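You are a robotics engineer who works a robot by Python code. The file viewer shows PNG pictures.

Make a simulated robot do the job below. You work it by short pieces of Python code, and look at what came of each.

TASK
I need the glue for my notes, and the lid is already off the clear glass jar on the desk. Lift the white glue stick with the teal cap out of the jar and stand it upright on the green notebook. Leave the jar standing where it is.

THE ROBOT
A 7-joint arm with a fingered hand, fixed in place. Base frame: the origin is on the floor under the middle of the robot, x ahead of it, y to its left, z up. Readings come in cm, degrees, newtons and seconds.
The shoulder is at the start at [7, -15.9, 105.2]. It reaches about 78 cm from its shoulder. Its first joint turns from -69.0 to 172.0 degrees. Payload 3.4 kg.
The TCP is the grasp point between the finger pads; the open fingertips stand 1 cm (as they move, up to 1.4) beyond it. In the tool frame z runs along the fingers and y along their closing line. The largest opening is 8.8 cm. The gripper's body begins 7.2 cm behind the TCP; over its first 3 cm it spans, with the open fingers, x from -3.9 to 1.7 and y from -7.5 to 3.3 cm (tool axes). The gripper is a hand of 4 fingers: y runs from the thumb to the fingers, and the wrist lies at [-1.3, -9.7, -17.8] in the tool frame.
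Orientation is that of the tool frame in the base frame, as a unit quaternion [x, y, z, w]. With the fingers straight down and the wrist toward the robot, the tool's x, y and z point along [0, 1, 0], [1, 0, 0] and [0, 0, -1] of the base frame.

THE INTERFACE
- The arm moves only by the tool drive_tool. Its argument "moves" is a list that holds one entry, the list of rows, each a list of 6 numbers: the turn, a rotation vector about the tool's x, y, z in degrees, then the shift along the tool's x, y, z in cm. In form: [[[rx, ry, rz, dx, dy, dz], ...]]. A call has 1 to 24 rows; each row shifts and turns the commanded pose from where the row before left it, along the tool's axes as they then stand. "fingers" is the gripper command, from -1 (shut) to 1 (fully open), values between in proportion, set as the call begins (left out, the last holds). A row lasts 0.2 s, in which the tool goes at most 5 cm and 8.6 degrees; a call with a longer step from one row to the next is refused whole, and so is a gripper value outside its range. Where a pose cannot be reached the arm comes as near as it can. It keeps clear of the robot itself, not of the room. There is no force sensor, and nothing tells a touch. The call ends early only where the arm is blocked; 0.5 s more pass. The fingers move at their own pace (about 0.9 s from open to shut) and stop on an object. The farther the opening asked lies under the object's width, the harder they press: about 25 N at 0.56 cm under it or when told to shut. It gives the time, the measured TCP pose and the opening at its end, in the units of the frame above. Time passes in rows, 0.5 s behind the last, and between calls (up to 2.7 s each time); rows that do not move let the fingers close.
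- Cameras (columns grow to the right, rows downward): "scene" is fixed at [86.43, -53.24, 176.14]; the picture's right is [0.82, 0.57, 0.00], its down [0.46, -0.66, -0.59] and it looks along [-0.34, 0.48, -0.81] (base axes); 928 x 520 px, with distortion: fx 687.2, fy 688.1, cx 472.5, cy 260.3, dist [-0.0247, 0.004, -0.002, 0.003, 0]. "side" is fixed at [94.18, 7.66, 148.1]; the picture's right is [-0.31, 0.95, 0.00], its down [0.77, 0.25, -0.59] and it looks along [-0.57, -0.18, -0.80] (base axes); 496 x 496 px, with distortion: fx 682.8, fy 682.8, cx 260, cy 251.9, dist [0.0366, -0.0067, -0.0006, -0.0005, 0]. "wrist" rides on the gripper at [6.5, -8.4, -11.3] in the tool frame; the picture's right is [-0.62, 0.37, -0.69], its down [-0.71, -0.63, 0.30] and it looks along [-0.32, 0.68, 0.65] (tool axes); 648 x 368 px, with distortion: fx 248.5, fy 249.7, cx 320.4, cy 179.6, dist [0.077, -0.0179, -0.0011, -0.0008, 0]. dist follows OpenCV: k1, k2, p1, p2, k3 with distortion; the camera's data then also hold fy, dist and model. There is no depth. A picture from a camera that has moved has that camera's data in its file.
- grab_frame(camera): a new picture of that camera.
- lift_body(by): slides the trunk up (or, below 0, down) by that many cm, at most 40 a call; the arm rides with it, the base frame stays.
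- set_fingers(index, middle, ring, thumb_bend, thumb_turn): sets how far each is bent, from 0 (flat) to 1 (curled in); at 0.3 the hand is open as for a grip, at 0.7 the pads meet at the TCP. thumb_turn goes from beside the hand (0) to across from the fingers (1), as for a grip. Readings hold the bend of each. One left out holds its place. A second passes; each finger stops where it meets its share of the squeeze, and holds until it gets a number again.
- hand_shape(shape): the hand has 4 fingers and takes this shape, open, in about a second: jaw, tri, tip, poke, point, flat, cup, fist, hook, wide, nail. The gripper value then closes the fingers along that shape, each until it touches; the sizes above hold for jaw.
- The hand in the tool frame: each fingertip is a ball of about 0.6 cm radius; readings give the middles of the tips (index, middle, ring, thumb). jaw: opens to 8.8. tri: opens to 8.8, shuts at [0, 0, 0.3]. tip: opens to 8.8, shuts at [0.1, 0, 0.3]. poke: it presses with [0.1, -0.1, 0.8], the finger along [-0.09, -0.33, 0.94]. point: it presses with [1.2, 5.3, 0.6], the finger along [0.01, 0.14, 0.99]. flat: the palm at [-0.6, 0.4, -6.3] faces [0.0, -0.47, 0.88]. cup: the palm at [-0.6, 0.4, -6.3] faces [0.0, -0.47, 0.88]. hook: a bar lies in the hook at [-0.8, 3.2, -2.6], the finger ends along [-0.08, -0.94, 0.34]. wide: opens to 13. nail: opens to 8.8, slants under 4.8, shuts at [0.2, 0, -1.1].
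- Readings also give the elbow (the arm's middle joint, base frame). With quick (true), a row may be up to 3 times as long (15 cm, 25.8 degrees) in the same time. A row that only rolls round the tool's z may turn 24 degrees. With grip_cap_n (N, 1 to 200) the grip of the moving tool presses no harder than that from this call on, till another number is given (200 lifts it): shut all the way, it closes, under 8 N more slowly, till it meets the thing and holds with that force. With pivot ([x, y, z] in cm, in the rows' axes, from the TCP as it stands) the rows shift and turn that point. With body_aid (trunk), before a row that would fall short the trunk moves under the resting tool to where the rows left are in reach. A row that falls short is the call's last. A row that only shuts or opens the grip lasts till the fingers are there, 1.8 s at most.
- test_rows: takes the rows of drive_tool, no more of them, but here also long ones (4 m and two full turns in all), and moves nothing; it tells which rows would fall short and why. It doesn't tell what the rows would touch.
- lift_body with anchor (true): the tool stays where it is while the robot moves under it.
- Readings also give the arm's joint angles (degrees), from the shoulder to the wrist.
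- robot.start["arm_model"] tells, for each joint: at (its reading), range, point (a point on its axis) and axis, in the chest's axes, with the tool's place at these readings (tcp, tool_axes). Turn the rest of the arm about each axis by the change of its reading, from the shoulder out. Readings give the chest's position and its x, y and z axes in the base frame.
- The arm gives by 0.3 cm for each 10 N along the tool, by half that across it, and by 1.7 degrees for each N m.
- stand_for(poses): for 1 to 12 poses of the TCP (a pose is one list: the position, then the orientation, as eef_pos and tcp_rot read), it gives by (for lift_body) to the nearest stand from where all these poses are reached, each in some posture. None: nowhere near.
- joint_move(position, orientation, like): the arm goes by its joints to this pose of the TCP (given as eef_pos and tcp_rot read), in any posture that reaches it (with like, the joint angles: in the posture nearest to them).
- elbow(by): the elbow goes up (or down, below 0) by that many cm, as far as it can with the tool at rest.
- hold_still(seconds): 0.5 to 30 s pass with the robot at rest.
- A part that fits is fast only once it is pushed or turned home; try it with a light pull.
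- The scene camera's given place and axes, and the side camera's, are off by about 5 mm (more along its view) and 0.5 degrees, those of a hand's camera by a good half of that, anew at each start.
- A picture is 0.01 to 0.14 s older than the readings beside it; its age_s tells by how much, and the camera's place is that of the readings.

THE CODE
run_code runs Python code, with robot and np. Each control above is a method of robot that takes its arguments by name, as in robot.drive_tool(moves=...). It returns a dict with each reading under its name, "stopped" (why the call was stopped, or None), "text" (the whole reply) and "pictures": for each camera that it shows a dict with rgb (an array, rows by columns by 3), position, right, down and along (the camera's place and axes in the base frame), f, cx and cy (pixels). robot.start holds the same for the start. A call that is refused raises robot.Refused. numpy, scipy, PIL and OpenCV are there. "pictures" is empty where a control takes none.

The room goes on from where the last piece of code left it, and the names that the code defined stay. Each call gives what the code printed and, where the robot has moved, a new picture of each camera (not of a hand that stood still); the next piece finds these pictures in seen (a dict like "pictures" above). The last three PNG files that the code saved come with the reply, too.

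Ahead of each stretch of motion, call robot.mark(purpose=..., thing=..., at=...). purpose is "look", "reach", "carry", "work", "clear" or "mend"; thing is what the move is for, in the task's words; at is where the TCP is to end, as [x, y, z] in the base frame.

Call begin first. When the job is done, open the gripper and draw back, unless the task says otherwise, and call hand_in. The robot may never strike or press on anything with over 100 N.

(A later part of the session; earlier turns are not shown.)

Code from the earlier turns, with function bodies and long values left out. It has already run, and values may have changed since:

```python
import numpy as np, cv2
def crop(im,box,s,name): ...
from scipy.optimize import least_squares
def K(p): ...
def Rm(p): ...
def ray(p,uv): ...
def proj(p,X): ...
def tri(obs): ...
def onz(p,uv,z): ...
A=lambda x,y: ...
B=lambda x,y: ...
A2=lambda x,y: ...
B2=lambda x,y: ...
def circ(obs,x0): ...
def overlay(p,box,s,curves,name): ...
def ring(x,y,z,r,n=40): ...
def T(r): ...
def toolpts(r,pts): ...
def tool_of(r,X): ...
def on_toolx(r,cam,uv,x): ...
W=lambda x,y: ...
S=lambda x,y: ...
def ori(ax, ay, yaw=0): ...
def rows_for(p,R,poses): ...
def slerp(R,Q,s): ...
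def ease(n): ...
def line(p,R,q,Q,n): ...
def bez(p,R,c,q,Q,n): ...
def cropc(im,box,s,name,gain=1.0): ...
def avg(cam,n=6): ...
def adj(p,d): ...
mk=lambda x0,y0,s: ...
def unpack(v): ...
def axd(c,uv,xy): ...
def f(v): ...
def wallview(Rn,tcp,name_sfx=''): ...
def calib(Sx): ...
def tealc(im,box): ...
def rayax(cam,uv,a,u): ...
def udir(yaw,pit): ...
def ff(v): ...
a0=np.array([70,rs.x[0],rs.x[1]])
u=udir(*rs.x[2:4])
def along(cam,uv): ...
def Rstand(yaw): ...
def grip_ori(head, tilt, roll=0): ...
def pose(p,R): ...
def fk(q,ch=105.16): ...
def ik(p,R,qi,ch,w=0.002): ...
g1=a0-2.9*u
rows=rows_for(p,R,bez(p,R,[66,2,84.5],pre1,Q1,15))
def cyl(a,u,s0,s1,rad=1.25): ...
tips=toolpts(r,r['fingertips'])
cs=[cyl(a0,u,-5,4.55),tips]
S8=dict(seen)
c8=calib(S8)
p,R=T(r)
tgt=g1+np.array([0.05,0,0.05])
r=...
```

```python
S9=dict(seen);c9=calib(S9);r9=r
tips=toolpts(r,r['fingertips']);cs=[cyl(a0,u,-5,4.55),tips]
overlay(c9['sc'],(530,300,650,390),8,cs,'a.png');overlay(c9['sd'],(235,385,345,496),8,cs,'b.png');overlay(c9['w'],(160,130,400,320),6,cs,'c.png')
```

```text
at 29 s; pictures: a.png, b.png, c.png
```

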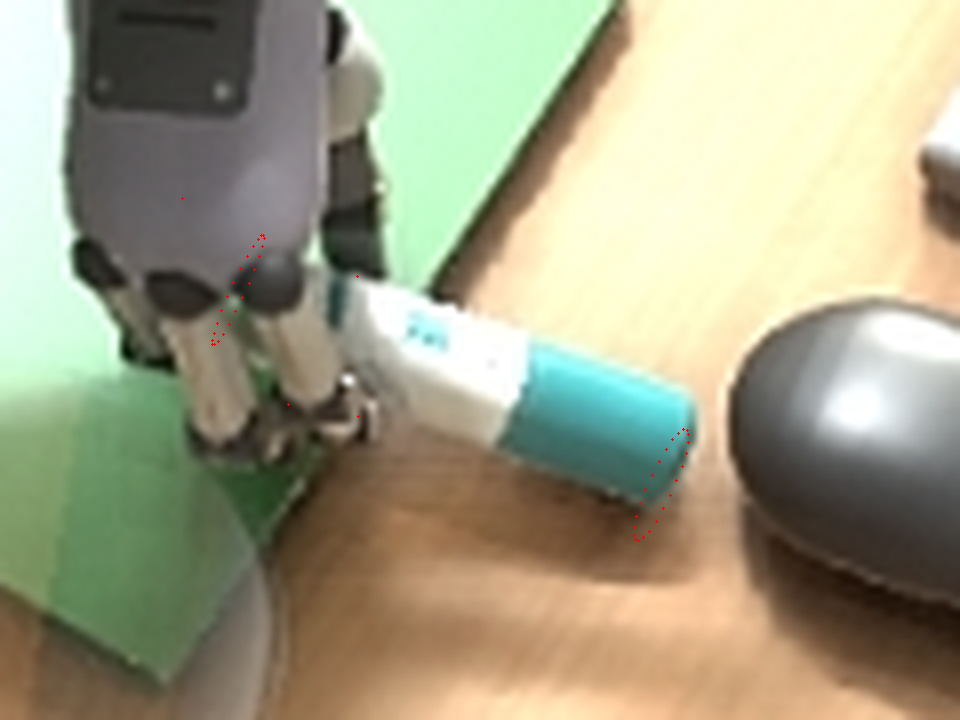

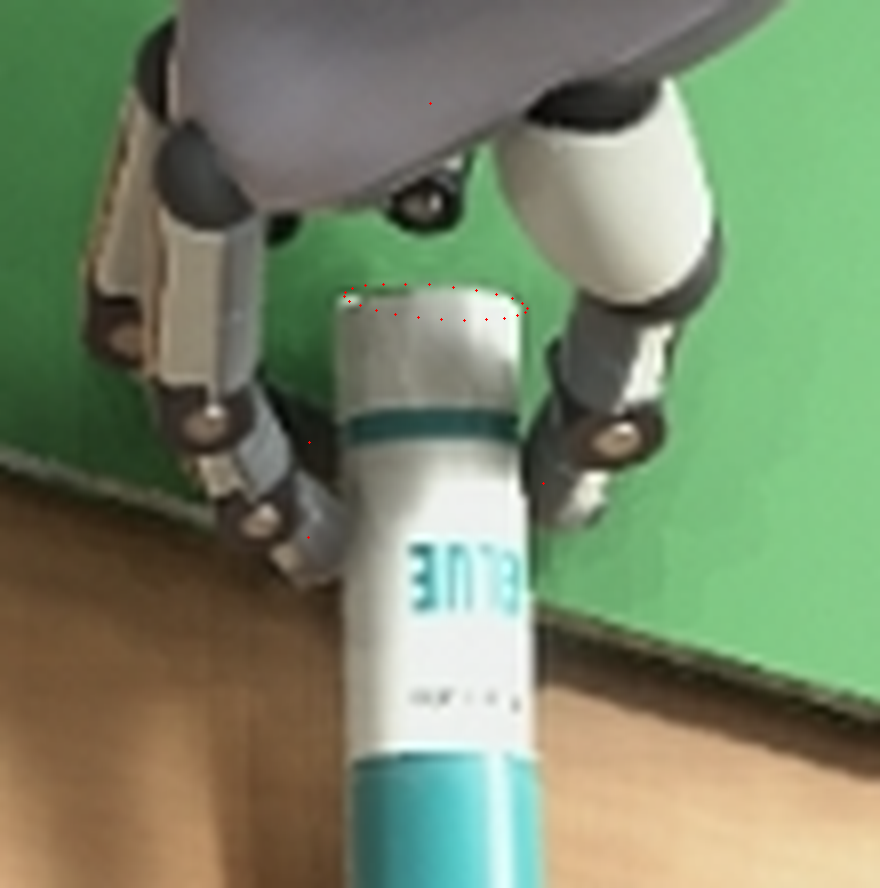

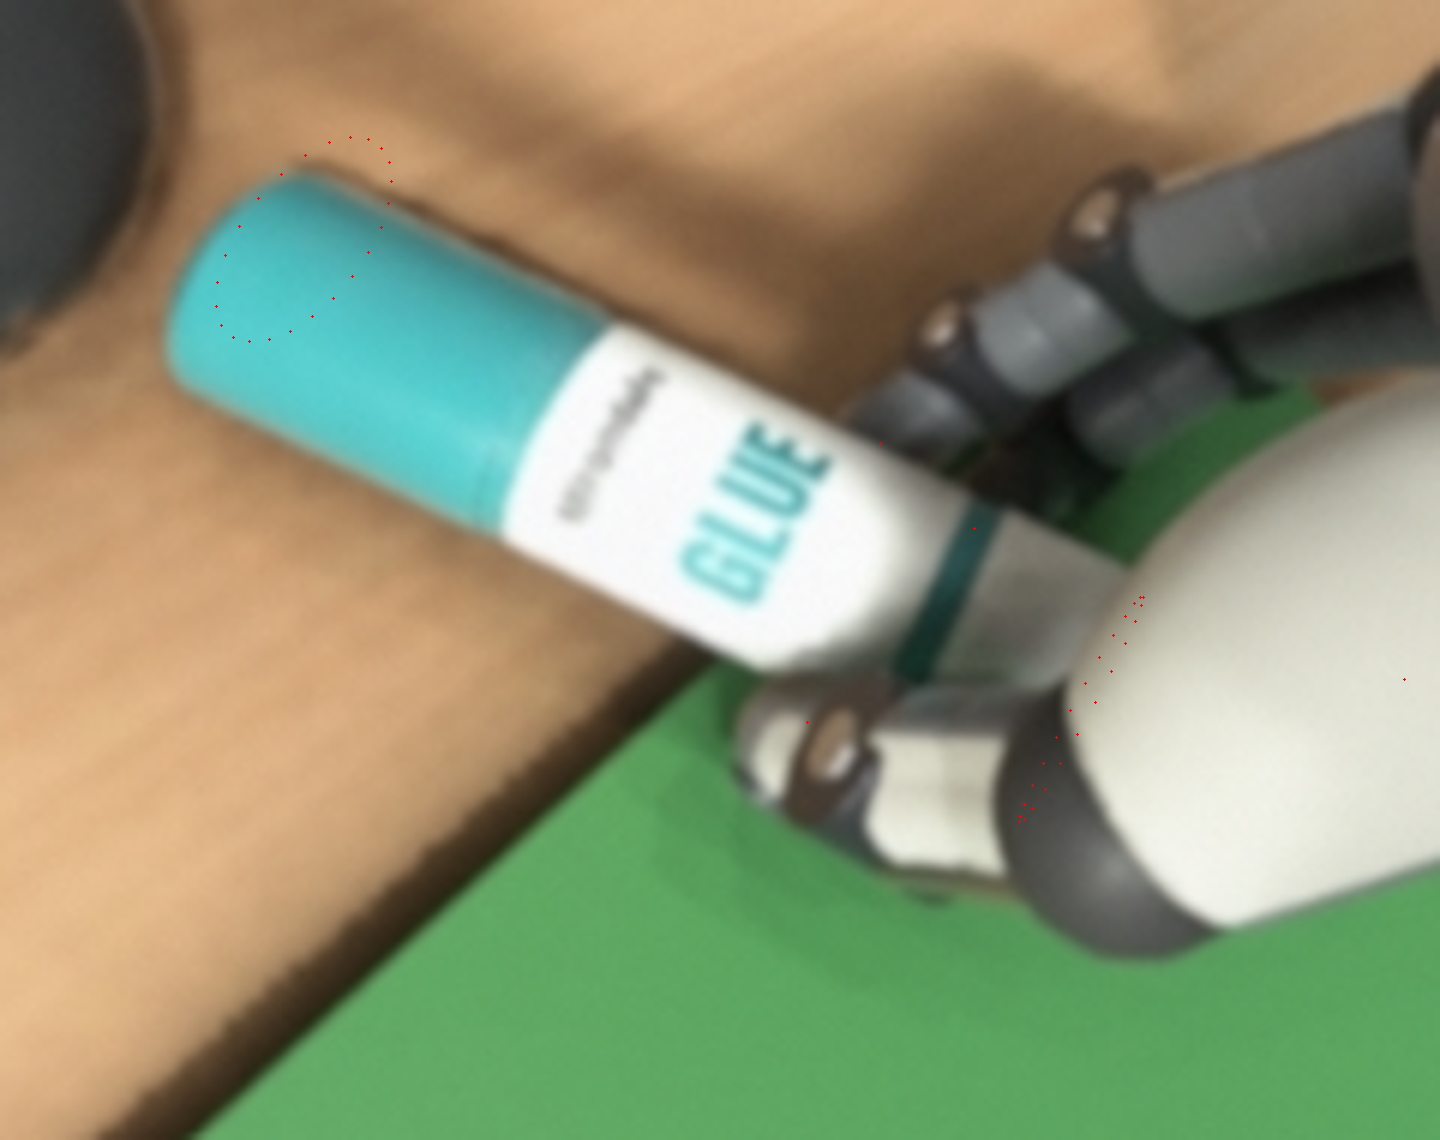

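```python
p,R=T(r)
g2=np.array([59.6,1.0,76.65]);Q2=grip_ori(67.5,-32,0)
robot.mark(purpose="mend",thing="white glue stick with the teal cap",at=g2.tolist())
n=18;poses=[]
sm=lambda x:(lambda y:y*y*(3-2*y))(np.clip(x,0,1))
for i in range(1,n+1):
    a=sm(i/5);b=sm((i-2)/13.5);d=sm((i-12)/6)
    z=p[2]+(78.3-p[2])*a+(g2[2]-78.3)*d
    xy=p[:2]+(g2[:2]-p[:2])*b+np.array([-0.5,-0.15])*a*(1-b)
    Qn=grip_ori(16+(67.5-16)*b,-20-12*a,4*(1-b))
    poses.append((np.r_[xy,z],Qn))
rows=rows_for(p,R,poses);print(np.round(rows,1))
t=robot.test_rows(moves=[rows]);print(t['text'])
if 'every row is in reach' in t['text']:
    r=robot.drive_tool(moves=[rows]);print(r['text'])
```

```text
[[ 0.2  1.4  0.1  0.  -0.  -0.2]
 [ 0.   3.  -0.2  0.  -0.  -0.4]
 [ 0.3  3.5 -1.  -0.  -0.1 -0.5]
 [ 0.9  2.8 -2.2 -0.2 -0.1 -0.6]
 [ 1.5  1.1 -3.  -0.4 -0.2 -0.4]
 [ 2.  -0.2 -3.7 -0.5 -0.2 -0.3]
 [ 2.3 -0.2 -4.3 -0.6 -0.3 -0.3]
 [ 2.5 -0.2 -4.7 -0.6 -0.4 -0.3]
 [ 2.6 -0.2 -4.8 -0.6 -0.5 -0.3]
 [ 2.6 -0.1 -4.8 -0.5 -0.5 -0.3]
 [ 2.4 -0.1 -4.5 -0.5 -0.5 -0.3]
 [ 2.2 -0.1 -4.  -0.4 -0.5 -0.2]
 [ 1.8 -0.  -3.3 -0.3 -0.5 -0.1]
 [ 1.3 -0.  -2.4 -0.3 -0.4  0.2]
 [ 0.7 -0.  -1.3 -0.3 -0.2  0.3]
 [ 0.1 -0.  -0.2 -0.2 -0.   0.3]
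 [ 0.   0.   0.  -0.2  0.   0.3]
 [ 0.   0.   0.  -0.1  0.   0.1]]
every row is in reach
fingertips at the last pose, as now bent (base frame): [[61.2, 1.4, 76.8], [60.7, 0.2, 76.1], [57.4, -2.7, 79.7], [58.0, 2.0, 76.5]]
clock: 32.9
eef_pos: [59.5, 0.95, 76.81]
tcp_rot: [0.8, 0.532, 0.232, -0.154]
grip_width: 1.64
shape: tri
bend: [0.62, 0.64, 1.0, 0.6, 1.0]
fingertips: [[0.68, 1.37, 0.34], [-0.75, 1.29, 0.37], [-2.16, -0.39, -5.52], [0.14, -1.91, 0.29]]
joint angles: [123.5, 20.1, 41.0, 100.2, 55.6, 33.5, -39.8]
elbow: [30.35, -23.92, 107.47]
joints allow a turn about the tool's z of: [120.0, -160.0]
trunk travel left (down, up): [-56.5, 27.5]
chest position: [0.06, -0.15, 94.16]
chest axes: [[1.0, 0.0, -0.0009], [0.0, 1.0, 0.0008], [0.0009, -0.0008, 1.0]]
at 33 s; pictures: scene, wrist, side
```

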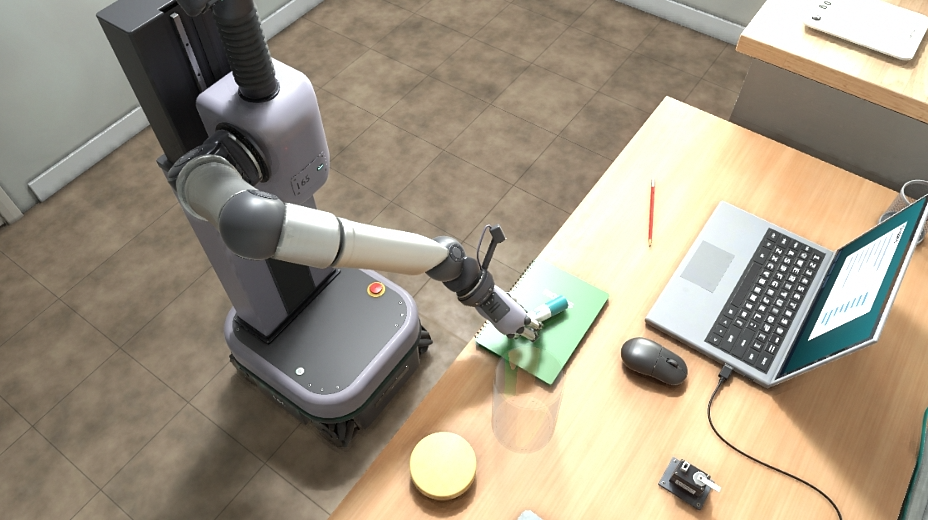

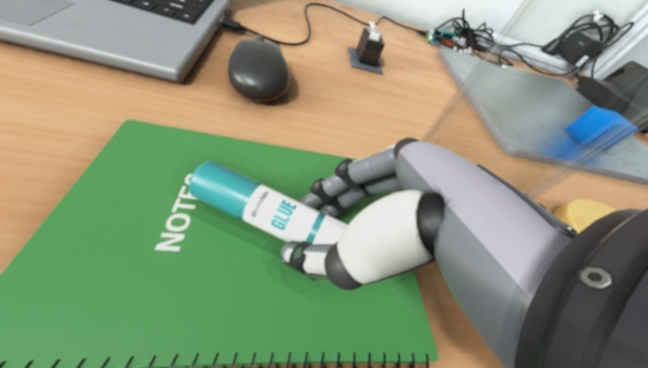

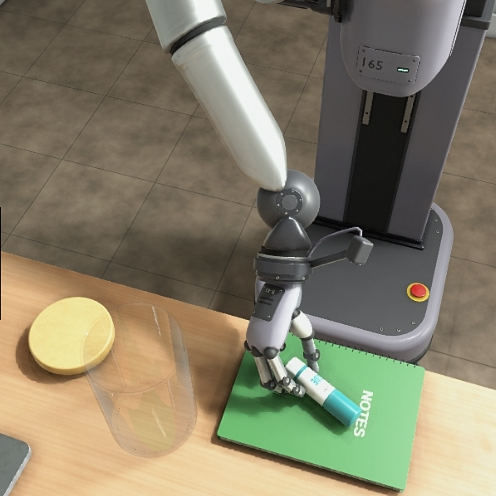

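```python
S10=dict(seen);c10=calib(S10);r10=r
def edges(cam,a,u,ss,rad=1.24,span=0.55):
    # sub-pixel silhouette points of the stick near the predicted outline
    im=cam['rgb'].astype(np.float32);out=[]
    for s in ss:
        X=a+s*u;v=X-cam['position'];n=np.cross(u,v);n/=np.linalg.norm(n)
        for sg in (-1,1):
            ts=np.linspace(rad-span,rad+span,45);uv=proj(cam,X+np.outer(ts,sg*n)).astype(np.float32)
            pr=cv2.remap(im,uv[None,:,0],uv[None,:,1],cv2.INTER_LINEAR)[0]
            ch=pr[:,2]-pr[:,1]*0.5
            g=-np.gradient(np.convolve(ch,np.ones(5)/5,'same'))[4:-4];k=np.argmax(g)+4
            w=np.clip(g-0.5*g.max(),0,None);kk=(w*np.arange(4,41)).sum()/w.sum()
            out.append(tuple(proj(cam,X+sg*n*np.interp(kk,np.arange(45),ts))[0]))
    return out
def fitaxis(obs,a,u):
    e1=np.cross(u,[0.1,0.2,1] if abs(u[2])<.8 else [1,0,0]);e1/=np.linalg.norm(e1);e2=np.cross(u,e1)
    def par(v):
        uu=u+v[2]*e1+v[3]*e2;return a+v[0]*e1+v[1]*e2,uu/np.linalg.norm(uu)
    s=least_squares(lambda v:[rayax(cm,uv,*par(v))-v[4] for cm,uv in obs],[0,0,0,0,1.24],loss='soft_l1',f_scale=.04)
    return (*par(s.x),s.x[4],s.fun)
p9,R9=T(r9);p,R=T(r)
ag=p+R@(R9.T@(a0+[0,0.2,0]-p9));ug=R@R9.T@udir(18.5,-12.5)
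for it in range(3):
    obs=[(c10['w'],e) for e in edges(c10['w'],ag,ug,[-1,0,0.5,1.5,2,2.5,3,3.5,4])]+[(c10['sd'],e) for e in edges(c10['sd'],ag,ug,[-4.5,-1,0,0.5,1.5,2,3,3.8])]+[(c10['sc'],e) for e in edges(c10['sc'],ag,ug,[1.5,2,2.5,3,3.5])]
    ag,ug,rad,fu=fitaxis(obs,ag,ug)
print(ag.round(2),ug.round(3),round(rad,2),fu.round(2));print('foot',(ag-5*ug).round(2),'cap',(ag+4.55*ug).round(2))
tips=toolpts(r,r['fingertips']);print(tips.round(2));cs=[cyl(ag,ug,-5,4.55),tips]
overlay(c10['sc'],(490,275,600,360),8,cs,'a.png');overlay(c10['sd'],(240,325,380,445),7,cs,'b.png');overlay(c10['w'],(160,130,400,320),5,cs,'c.png')
```

```text
[60.36  3.66 76.63] [ 0.397  0.917 -0.049] 1.24 [-0.03 -0.02 -0.02 -0.01 -0.02 -0.02 -0.02 -0.04  0.02 -0.    0.02 -0.01 -0.01 -0.    0.01  0.   -0.01  0.01  0.18  0.01 -0.01  0.02 -0.04 -0.01
 -0.03 -0.01  0.01  0.03  0.01  0.03  0.02  0.03 -0.    0.04 -0.16 -0.16  0.01  0.09  0.05  0.15  0.06 -0.29  0.01 -0.05]
foot [58.38 -0.92 76.87] cap [62.17  7.83 76.4 ]
[[61.06  1.12 76.89]
 [60.52  0.05 76.1 ]
 [57.29 -3.3  80.32]
 [57.84  1.94 76.64]]
at 33 s; pictures: a.png, b.png, c.png
```

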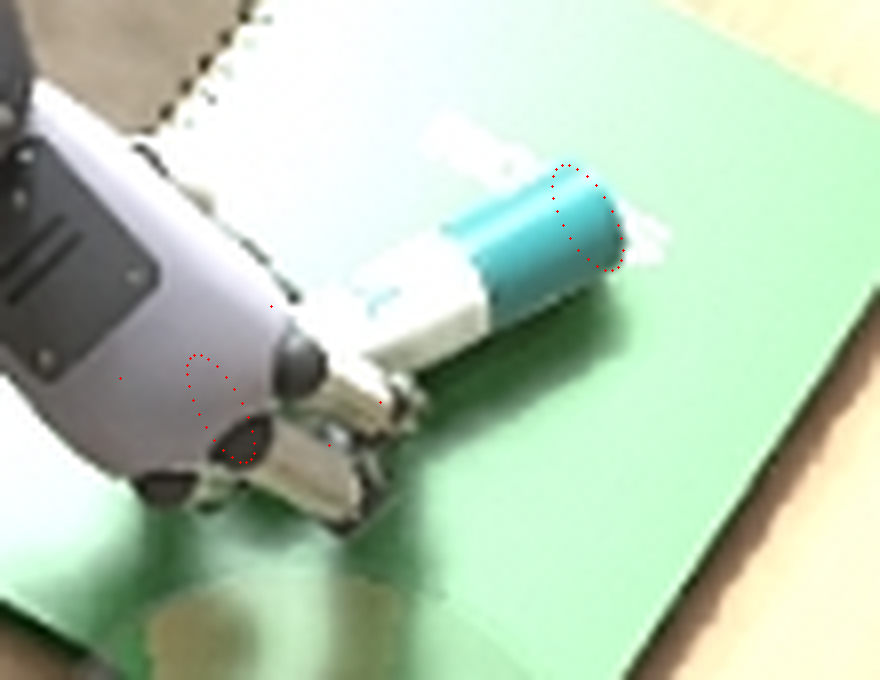

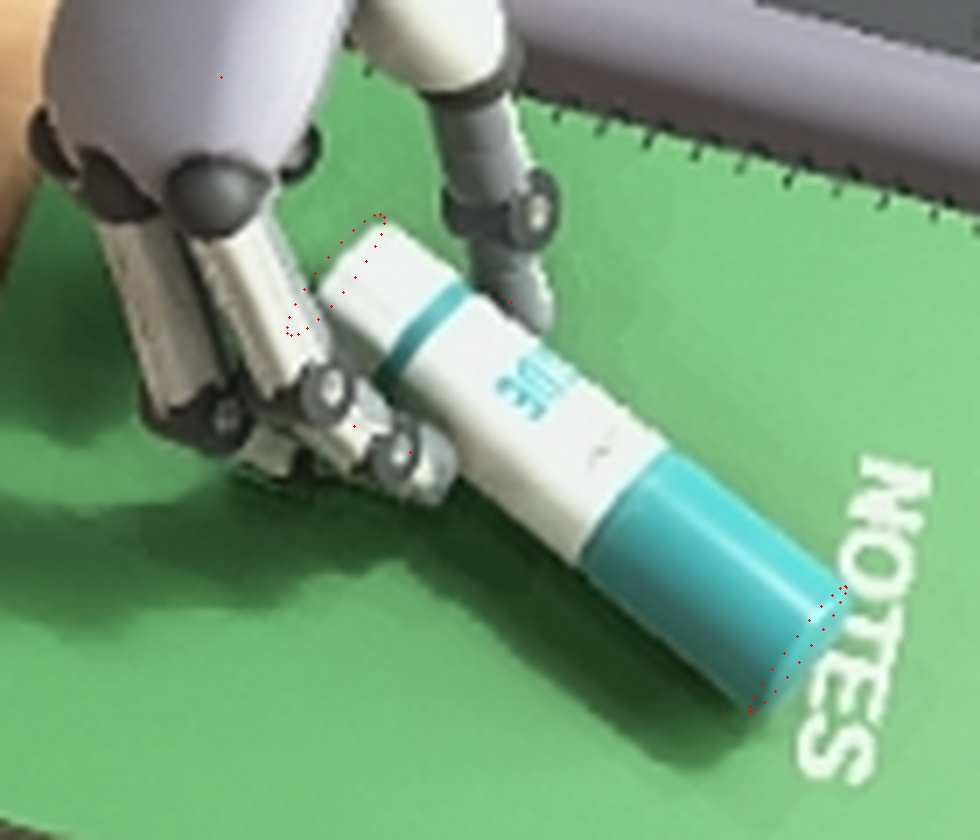

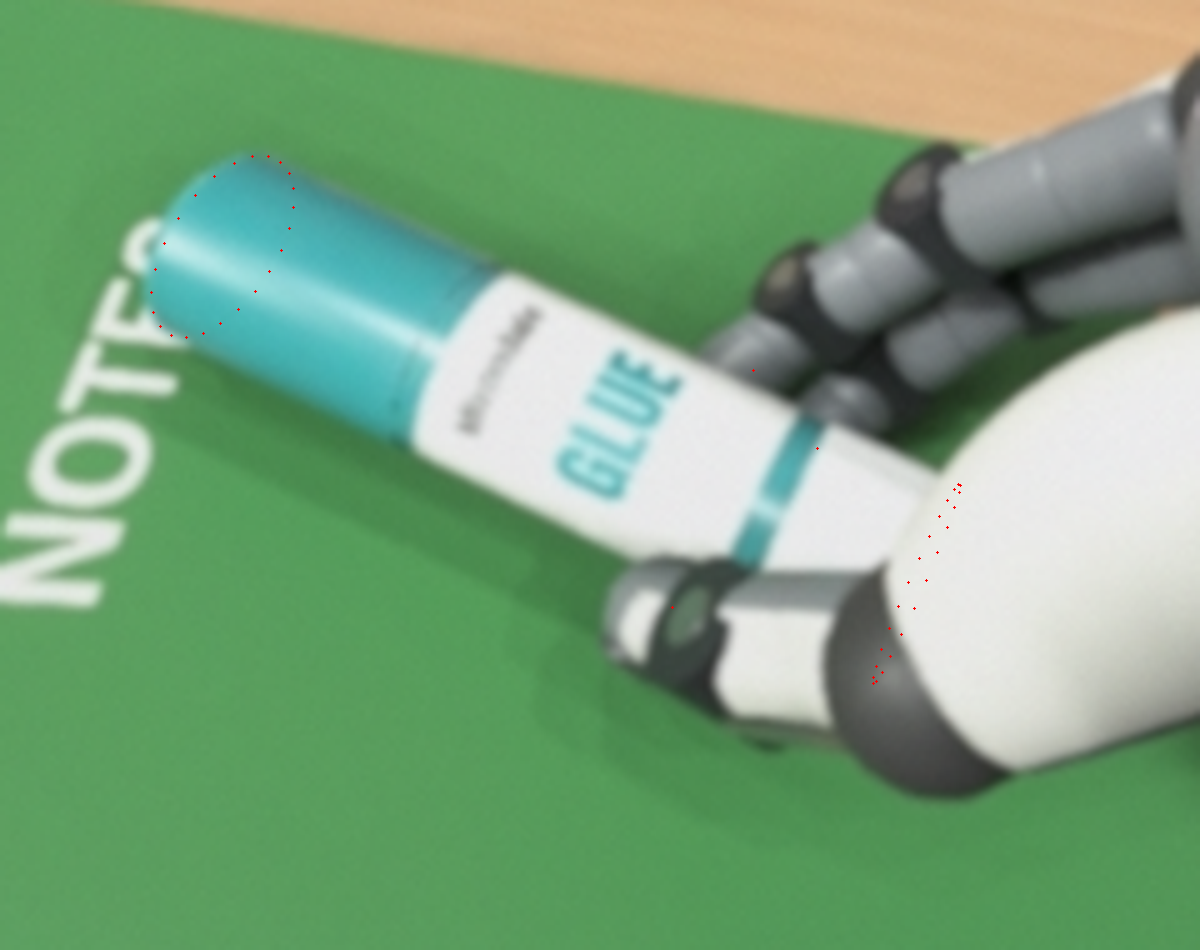

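```python
p,R=T(r)
hd=float(np.degrees(np.arctan2(ug[1],ug[0])));h=udir(hd,0);print(hd)
g3=np.r_[(ag+0.6*ug)[:2],76.3];Q3=grip_ori(hd,12,0)
robot.mark(purpose="mend",thing="white glue stick with the teal cap",at=g3.round(2).tolist())
r=robot.drive_tool(moves=[rows_for(p,R,[(p+[0,0,-0.2],R),(p+[0,0,-0.3],R)])]);print(r['eef_pos'],r['grip_width'])
p,R=T(r);n=9;poses=[(p,R),(p,R)]
for i in range(1,n+1):
    a=ease(n)[i-1];b=sm((i-2)/(n-2))
    poses.append((p+(g3-p)*b+[0,0,0.45*np.sin(np.pi*i/n)],slerp(R,Q3,a)))
rows=rows_for(p,R,poses);print(np.round(rows,1))
r=robot.drive_tool(moves=[rows],fingers=0.05);print(r['text'])
```

```text
66.59061776882855
[59.57, 1.15, 76.66] 1.64
[[ 0.   0.   0.   0.   0.   0. ]
 [ 0.   0.   0.   0.   0.   0. ]
 [ 0.  -2.6  0.   0.1  0.  -0.1]
 [ 0.  -4.2  0.1  0.1  0.  -0.1]
 [ 0.  -5.6  0.1  0.2 -0.   0. ]
 [ 0.  -6.5  0.1  0.4 -0.   0.2]
 [ 0.  -6.8  0.1  0.6 -0.   0.2]
 [ 0.  -6.5  0.1  0.7 -0.1  0.2]
 [ 0.  -5.6  0.1  0.6 -0.1  0.2]
 [ 0.  -4.2  0.1  0.5 -0.   0.1]
 [ 0.  -2.6  0.   0.2 -0.   0.1]]
clock: 37.2
eef_pos: [60.52, 4.05, 76.39]
tcp_rot: [0.832, 0.545, -0.088, 0.061]
grip_width: 4.78
shape: tri
bend: [0.49, 0.49, 0.95, 0.47, 1.0]
fingertips: [[0.57, 2.9, 0.38], [-0.8, 2.82, 0.32], [-2.07, -0.63, -4.73], [-0.04, -3.0, 0.3]]
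joint angles: [115.1, -11.2, 42.2, 58.8, 101.0, 69.0, -97.3]
elbow: [32.34, -8.6, 103.47]
joints allow a turn about the tool's z of: [30.0, -60.0]
trunk travel left (down, up): [-56.5, 27.5]
chest position: [-0.09, -0.05, 94.28]
chest axes: [[1.0, -0.0001, 0.0001], [0.0001, 1.0, 0.0005], [-0.0001, -0.0005, 1.0]]
at 37 s; pictures: scene, wrist, side
```

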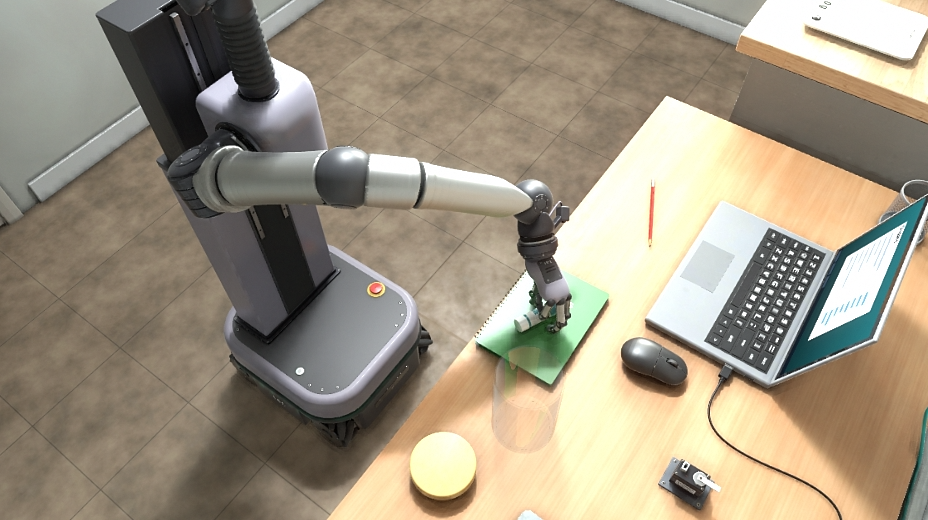

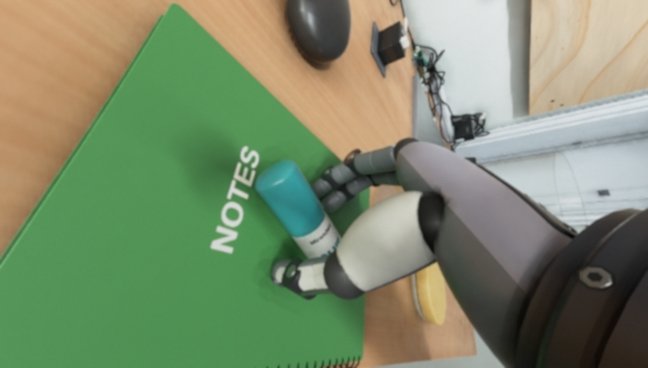

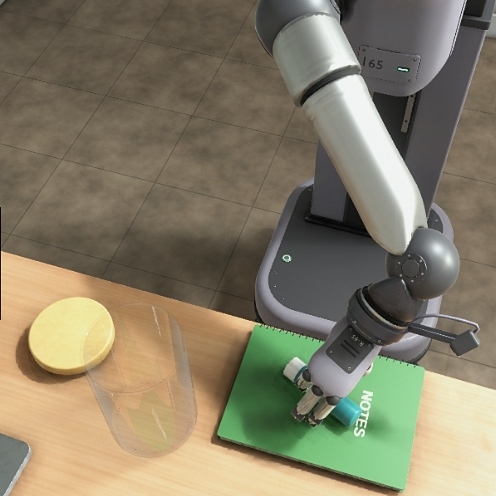

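```python
S11=dict(seen);c11=calib(S11);r11=r
a1=np.r_[ag[:2],76.27];u1=h.copy()
for it in range(3):
    obs=[(c11['w'],e) for e in edges(c11['w'],a1,u1,[2.5,3,3.5,4])]+[(c11['sd'],e) for e in edges(c11['sd'],a1,u1,[-4.6,-4.2,-3.8,2.8,3.3,3.8])]+[(c11['sc'],e) for e in edges(c11['sc'],a1,u1,[-4.5,-4,-2.5,-2])]
    a1,u1,rad,fu=fitaxis(obs,a1,u1)
print(a1.round(2),u1.round(3),round(rad,2),fu.round(2));print('in tool',tool_of(r,a1).round(2),(u1@T(r)[1]).round(3))
tips=toolpts(r,r['fingertips']);print(tips.round(2));cs=[cyl(a1,u1,-5,4.55),tips]
overlay(c11['sc'],(490,275,600,360),8,cs,'a.png');overlay(c11['sd'],(260,335,380,445),8,cs,'b.png');overlay(c11['w'],(200,130,420,320),6,cs,'c.png')
```

```text
code32:13: RuntimeWarning: invalid value encountered in scalar divide
  w=np.clip(g-0.5*g.max(),0,None);kk=(w*np.arange(4,41)).sum()/w.sum()
Traceback (most recent call last):
  File "code34", line 6, in <module>
    a1,u1,rad,fu=fitaxis(obs,a1,u1)
                 ~~~~~~~^^^^^^^^^^^
  File "code32", line 20, in fitaxis
    s=least_squares(lambda v:[rayax(cm,uv,*par(v))-v[4] for cm,uv in obs],[0,0,0,0,1.24],loss='soft_l1',f_scale=.04)
ValueError: Residuals are not finite in the initial point.
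at 37 s; pictures: none, as the robot has not moved
```

```python
a1=np.r_[ag[:2],76.27];u1=h.copy()
tips=toolpts(r,r['fingertips']);print(tips.round(2));cs=[cyl(a1,u1,-5,4.55),tips]
overlay(c11['sc'],(490,275,600,360),8,cs,'a.png');overlay(c11['sd'],(260,335,380,445),8,cs,'b.png');overlay(c11['w'],(200,130,420,320),6,cs,'c.png')
```

```text
[[63.37  3.33 75.91]
 [62.77  2.15 76.26]
 [59.51  3.38 81.45]
 [57.73  5.15 76.09]]
at 37 s; pictures: a.png, b.png, c.png
```

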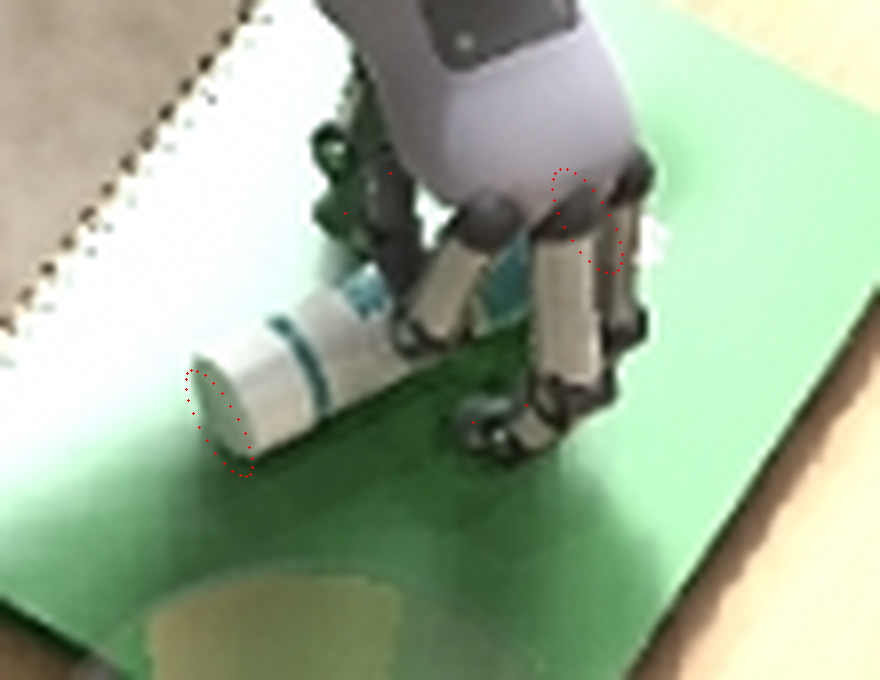

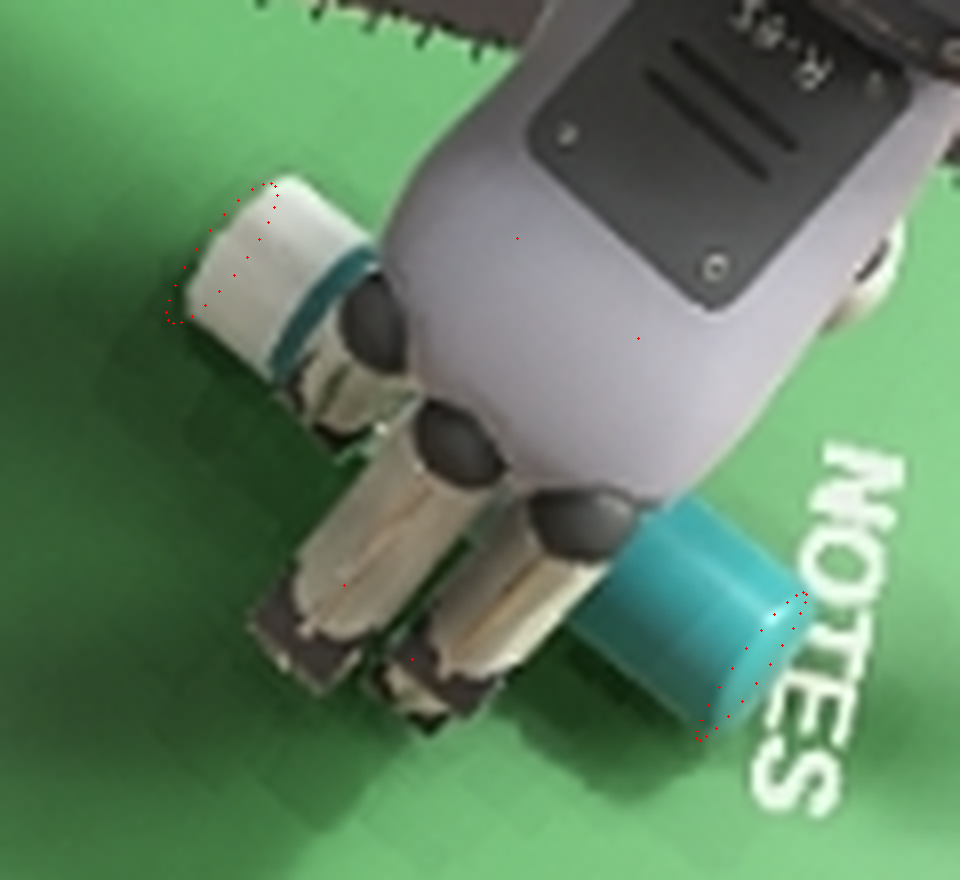

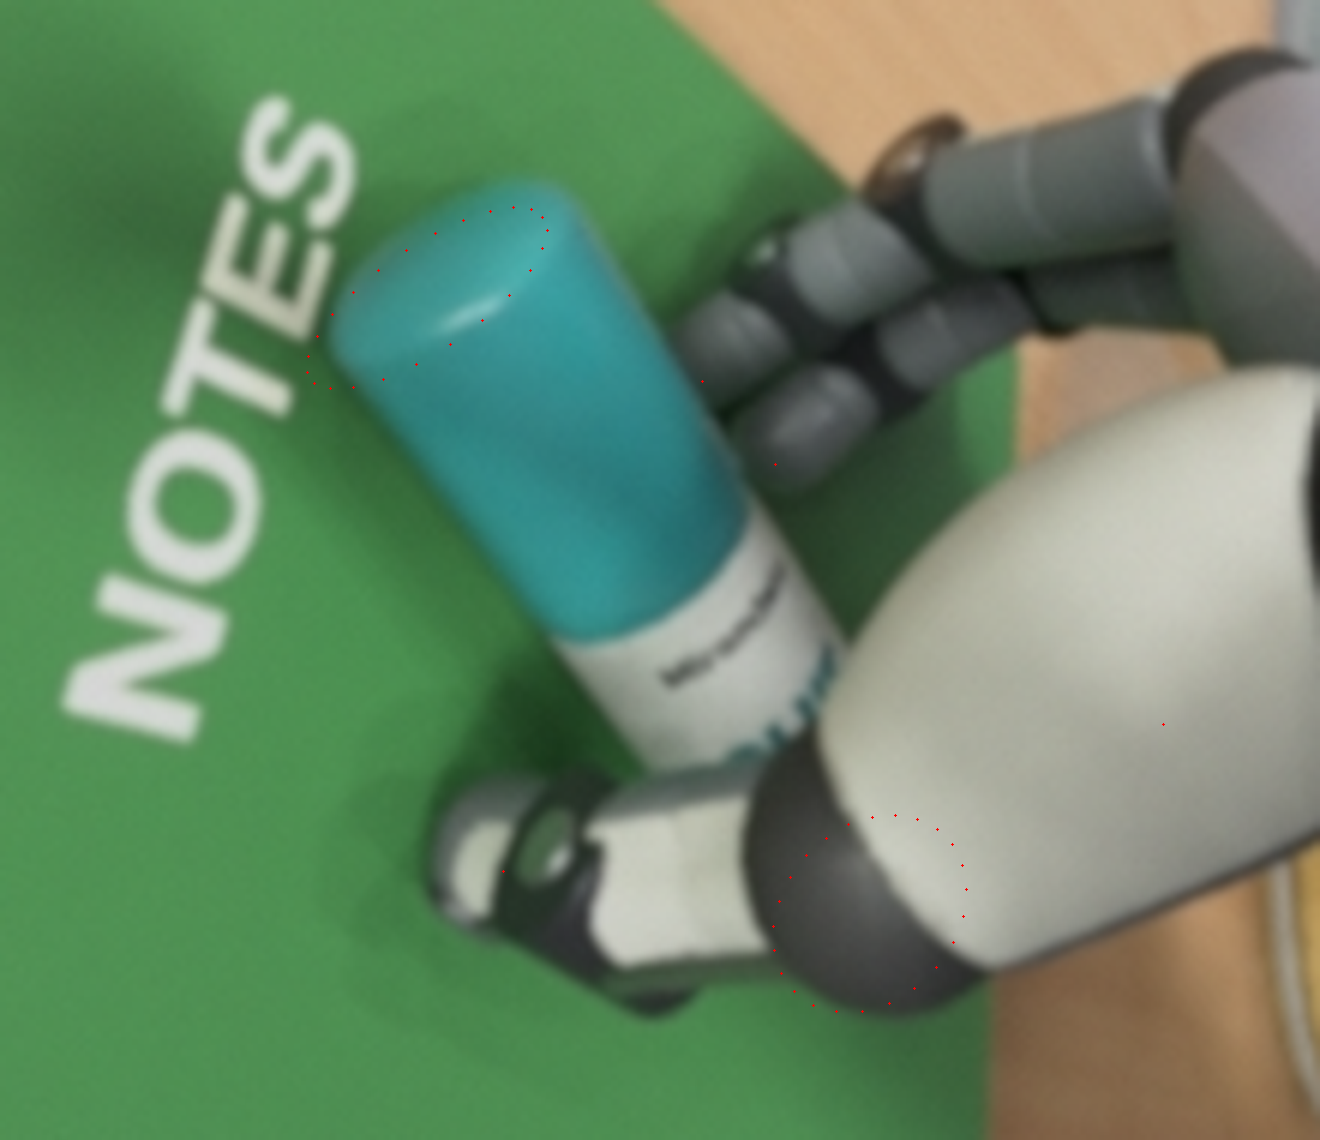

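```python
p,R=T(r)
robot.mark(purpose="mend",thing="white glue stick with the teal cap",at=(p+[0,0,0.18]).round(2).tolist())
r=robot.drive_tool(moves=[rows_for(p,R,[(p+[0,0,0.18],R)])+[[0,0,0,0,0,0]]*7],fingers=-1,grip_cap_n=7);print(r['text'])
print(toolpts(r,r['fingertips']).round(2))
```

```text
clock: 39.5
eef_pos: [60.72, 4.09, 76.52]
tcp_rot: [0.831, 0.546, -0.088, 0.061]
grip_width: 2.1
shape: tri
bend: [0.62, 0.61, 0.95, 0.58, 1.0]
fingertips: [[0.69, 1.32, 0.42], [-0.74, 1.53, 0.33], [-2.07, -0.63, -4.73], [-0.01, -2.09, 0.3]]
joint angles: [115.3, -11.2, 42.3, 58.8, 101.0, 69.1, -97.5]
elbow: [32.53, -8.39, 103.9]
joints allow a turn about the tool's z of: [30.0, -60.0]
trunk travel left (down, up): [-56.5, 27.5]
chest position: [-0.04, -0.06, 94.27]
chest axes: [[1.0, 0.0, -0.0004], [0.0, 1.0, 0.0005], [0.0004, -0.0005, 1.0]]
[[62.17  4.1  75.97]
 [61.81  2.75 76.36]
 [59.71  3.42 81.58]
 [58.77  4.85 76.22]]
at 40 s; pictures: scene, wrist, side
```

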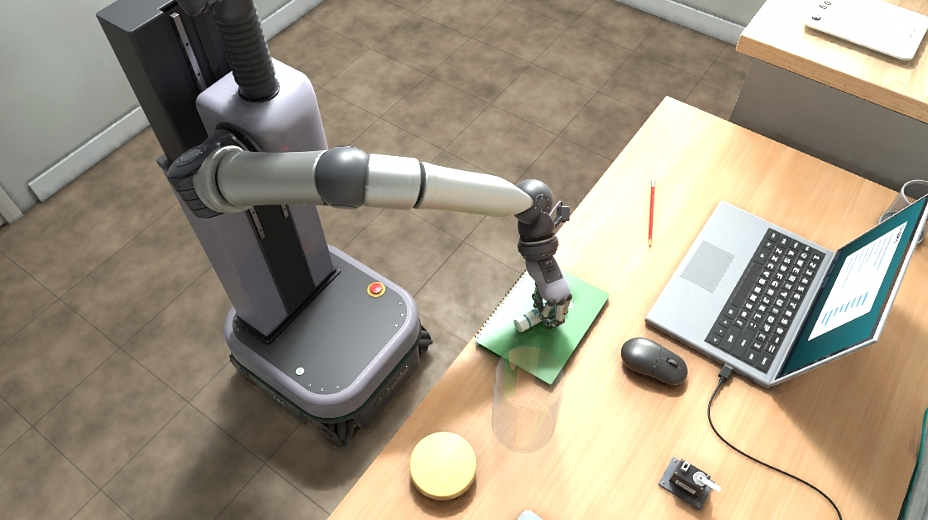

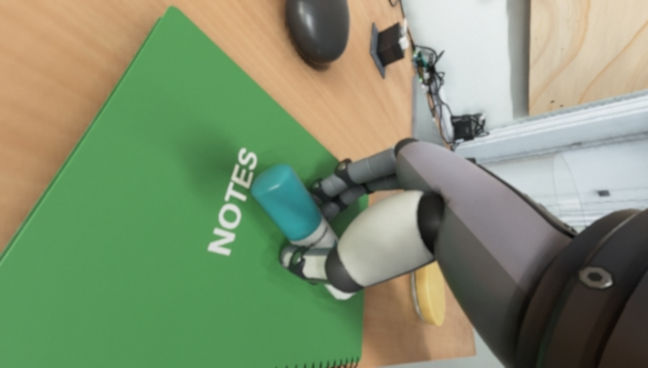

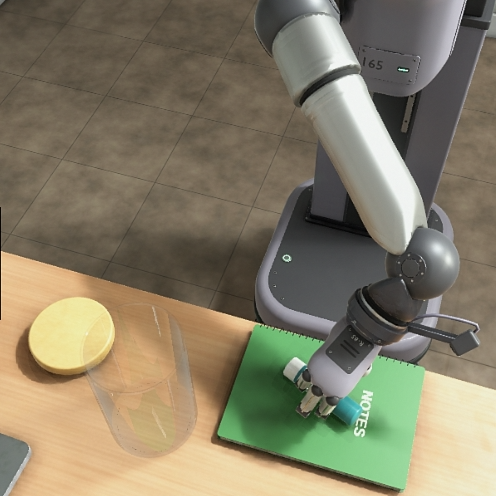

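```python
S12=dict(seen);c12=calib(S12);r12=r
a1=np.r_[ag[:2]+np.array([-.15,.15]),76.45]
tips=toolpts(r,r['fingertips']);cs=[cyl(a1,u1,-5,4.55),tips]
overlay(c12['sc'],(490,275,600,360),8,cs,'a.png');overlay(c12['sd'],(260,335,380,445),8,cs,'b.png');overlay(c12['w'],(200,130,420,320),6,cs,'c.png')
p,R=T(r)
foot0=a1-5*u1;ft=tool_of(r,foot0);ut=u1@R;print(ft,ut)
footE=np.array([60.5,2.5,76.3]);n=19;poses=[]
for i in range(1,n+1):
    b=sm((i-1.5)/(n-1.5));b=0.75*b+0.25*np.clip((i-1.5)/(n-1.5),0,1);th=90*b
    Qn=grip_ori(hd+(55-hd)*b,12-th,0)
    fz=75.2+1.1*sm(i/3)+1.25*np.cos(np.radians(th))+0.4*np.sin(np.pi*b)
    f_=np.r_[foot0[:2]+(footE[:2]-foot0[:2])*b,fz]
    poses.append((f_-Qn@ft,Qn))
rows=rows_for(p,R,poses);print(np.round(rows,1));print(poses[-1][0])
print(robot.test_rows(moves=[rows])['text'])
qq=np.array(r['joint angles'])
for q_,Q_ in poses[::3]:
    qq,e=ik(q_,Q_,qq,94.2);pts=fk(qq,94.2)[2];print(qq.round(0),pts[3].round(0),pts[5].round(0))
```

```text
[-5.31878077 -0.35791405  1.22830689] [ 0.97708753  0.00095972 -0.2128357 ]
[[ 0.3  0.3 -0.  -0.1  0.  -0.3]
 [ 0.   0.8  0.1 -0.1  0.  -0.6]
 [ 0.1  2.5  0.3 -0.   0.1 -0.6]
 [ 0.1  3.6  0.5  0.1  0.1 -0.4]
 [ 0.   4.6  0.6  0.1  0.1 -0.5]
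 [-0.   5.4  0.7  0.1  0.1 -0.5]
 [-0.1  6.   0.8  0.1  0.1 -0.5]
 [-0.2  6.5  0.8  0.1  0.1 -0.5]
 [-0.3  6.8  0.8  0.1  0.1 -0.5]
 [-0.4  7.   0.8  0.1  0.1 -0.4]
 [-0.5  7.1  0.7  0.   0.1 -0.4]
 [-0.6  6.9  0.7 -0.   0.1 -0.3]
 [-0.6  6.7  0.6 -0.1  0.1 -0.3]
 [-0.7  6.3  0.5 -0.1  0.  -0.2]
 [-0.6  5.7  0.4 -0.2  0.  -0.2]
 [-0.6  5.   0.3 -0.2  0.  -0.2]
 [-0.5  4.1  0.2 -0.2  0.  -0.2]
 [-0.4  3.1  0.1 -0.1  0.  -0.1]
 [-0.2  1.9  0.1 -0.1 -0.  -0.1]]
[60.73833564  2.21637446 81.75793201]
every row is in reach
fingertips at the last pose, as now bent (base frame): [[62.1, 2.0, 82.2], [62.1, 1.5, 80.7], [57.3, -1.5, 80.4], [59.1, 3.7, 81.4]]
[115. -11.  43.  59. 101.  69. -98.] [ 32.  -9. 104.] [53. 10. 94.]
[119.  -7.  44.  65. 101.  64. -93.] [ 32. -11. 106.] [52.  9. 96.]
[124.   2.  44.  77.  95.  52. -77.] [ 31. -15. 108.] [51.  5. 97.]
[126.  13.  46.  92.  72.  41. -48.] [ 31. -20. 109.] [48. -0. 96.]
[115.  29.  56. 103.  36.  44. -19.] [ 31. -27. 103.] [45. -4. 92.]
[101.  37.  63. 108.   7.  48.   1.] [ 31. -30.  98.] [43. -6. 87.]
[ 94.  39.  67. 108.  -8.  51.  12.] [ 31. -31.  95.] [43. -7. 84.]
at 40 s; pictures: scene, wrist, side, a.png, b.png, c.png
```

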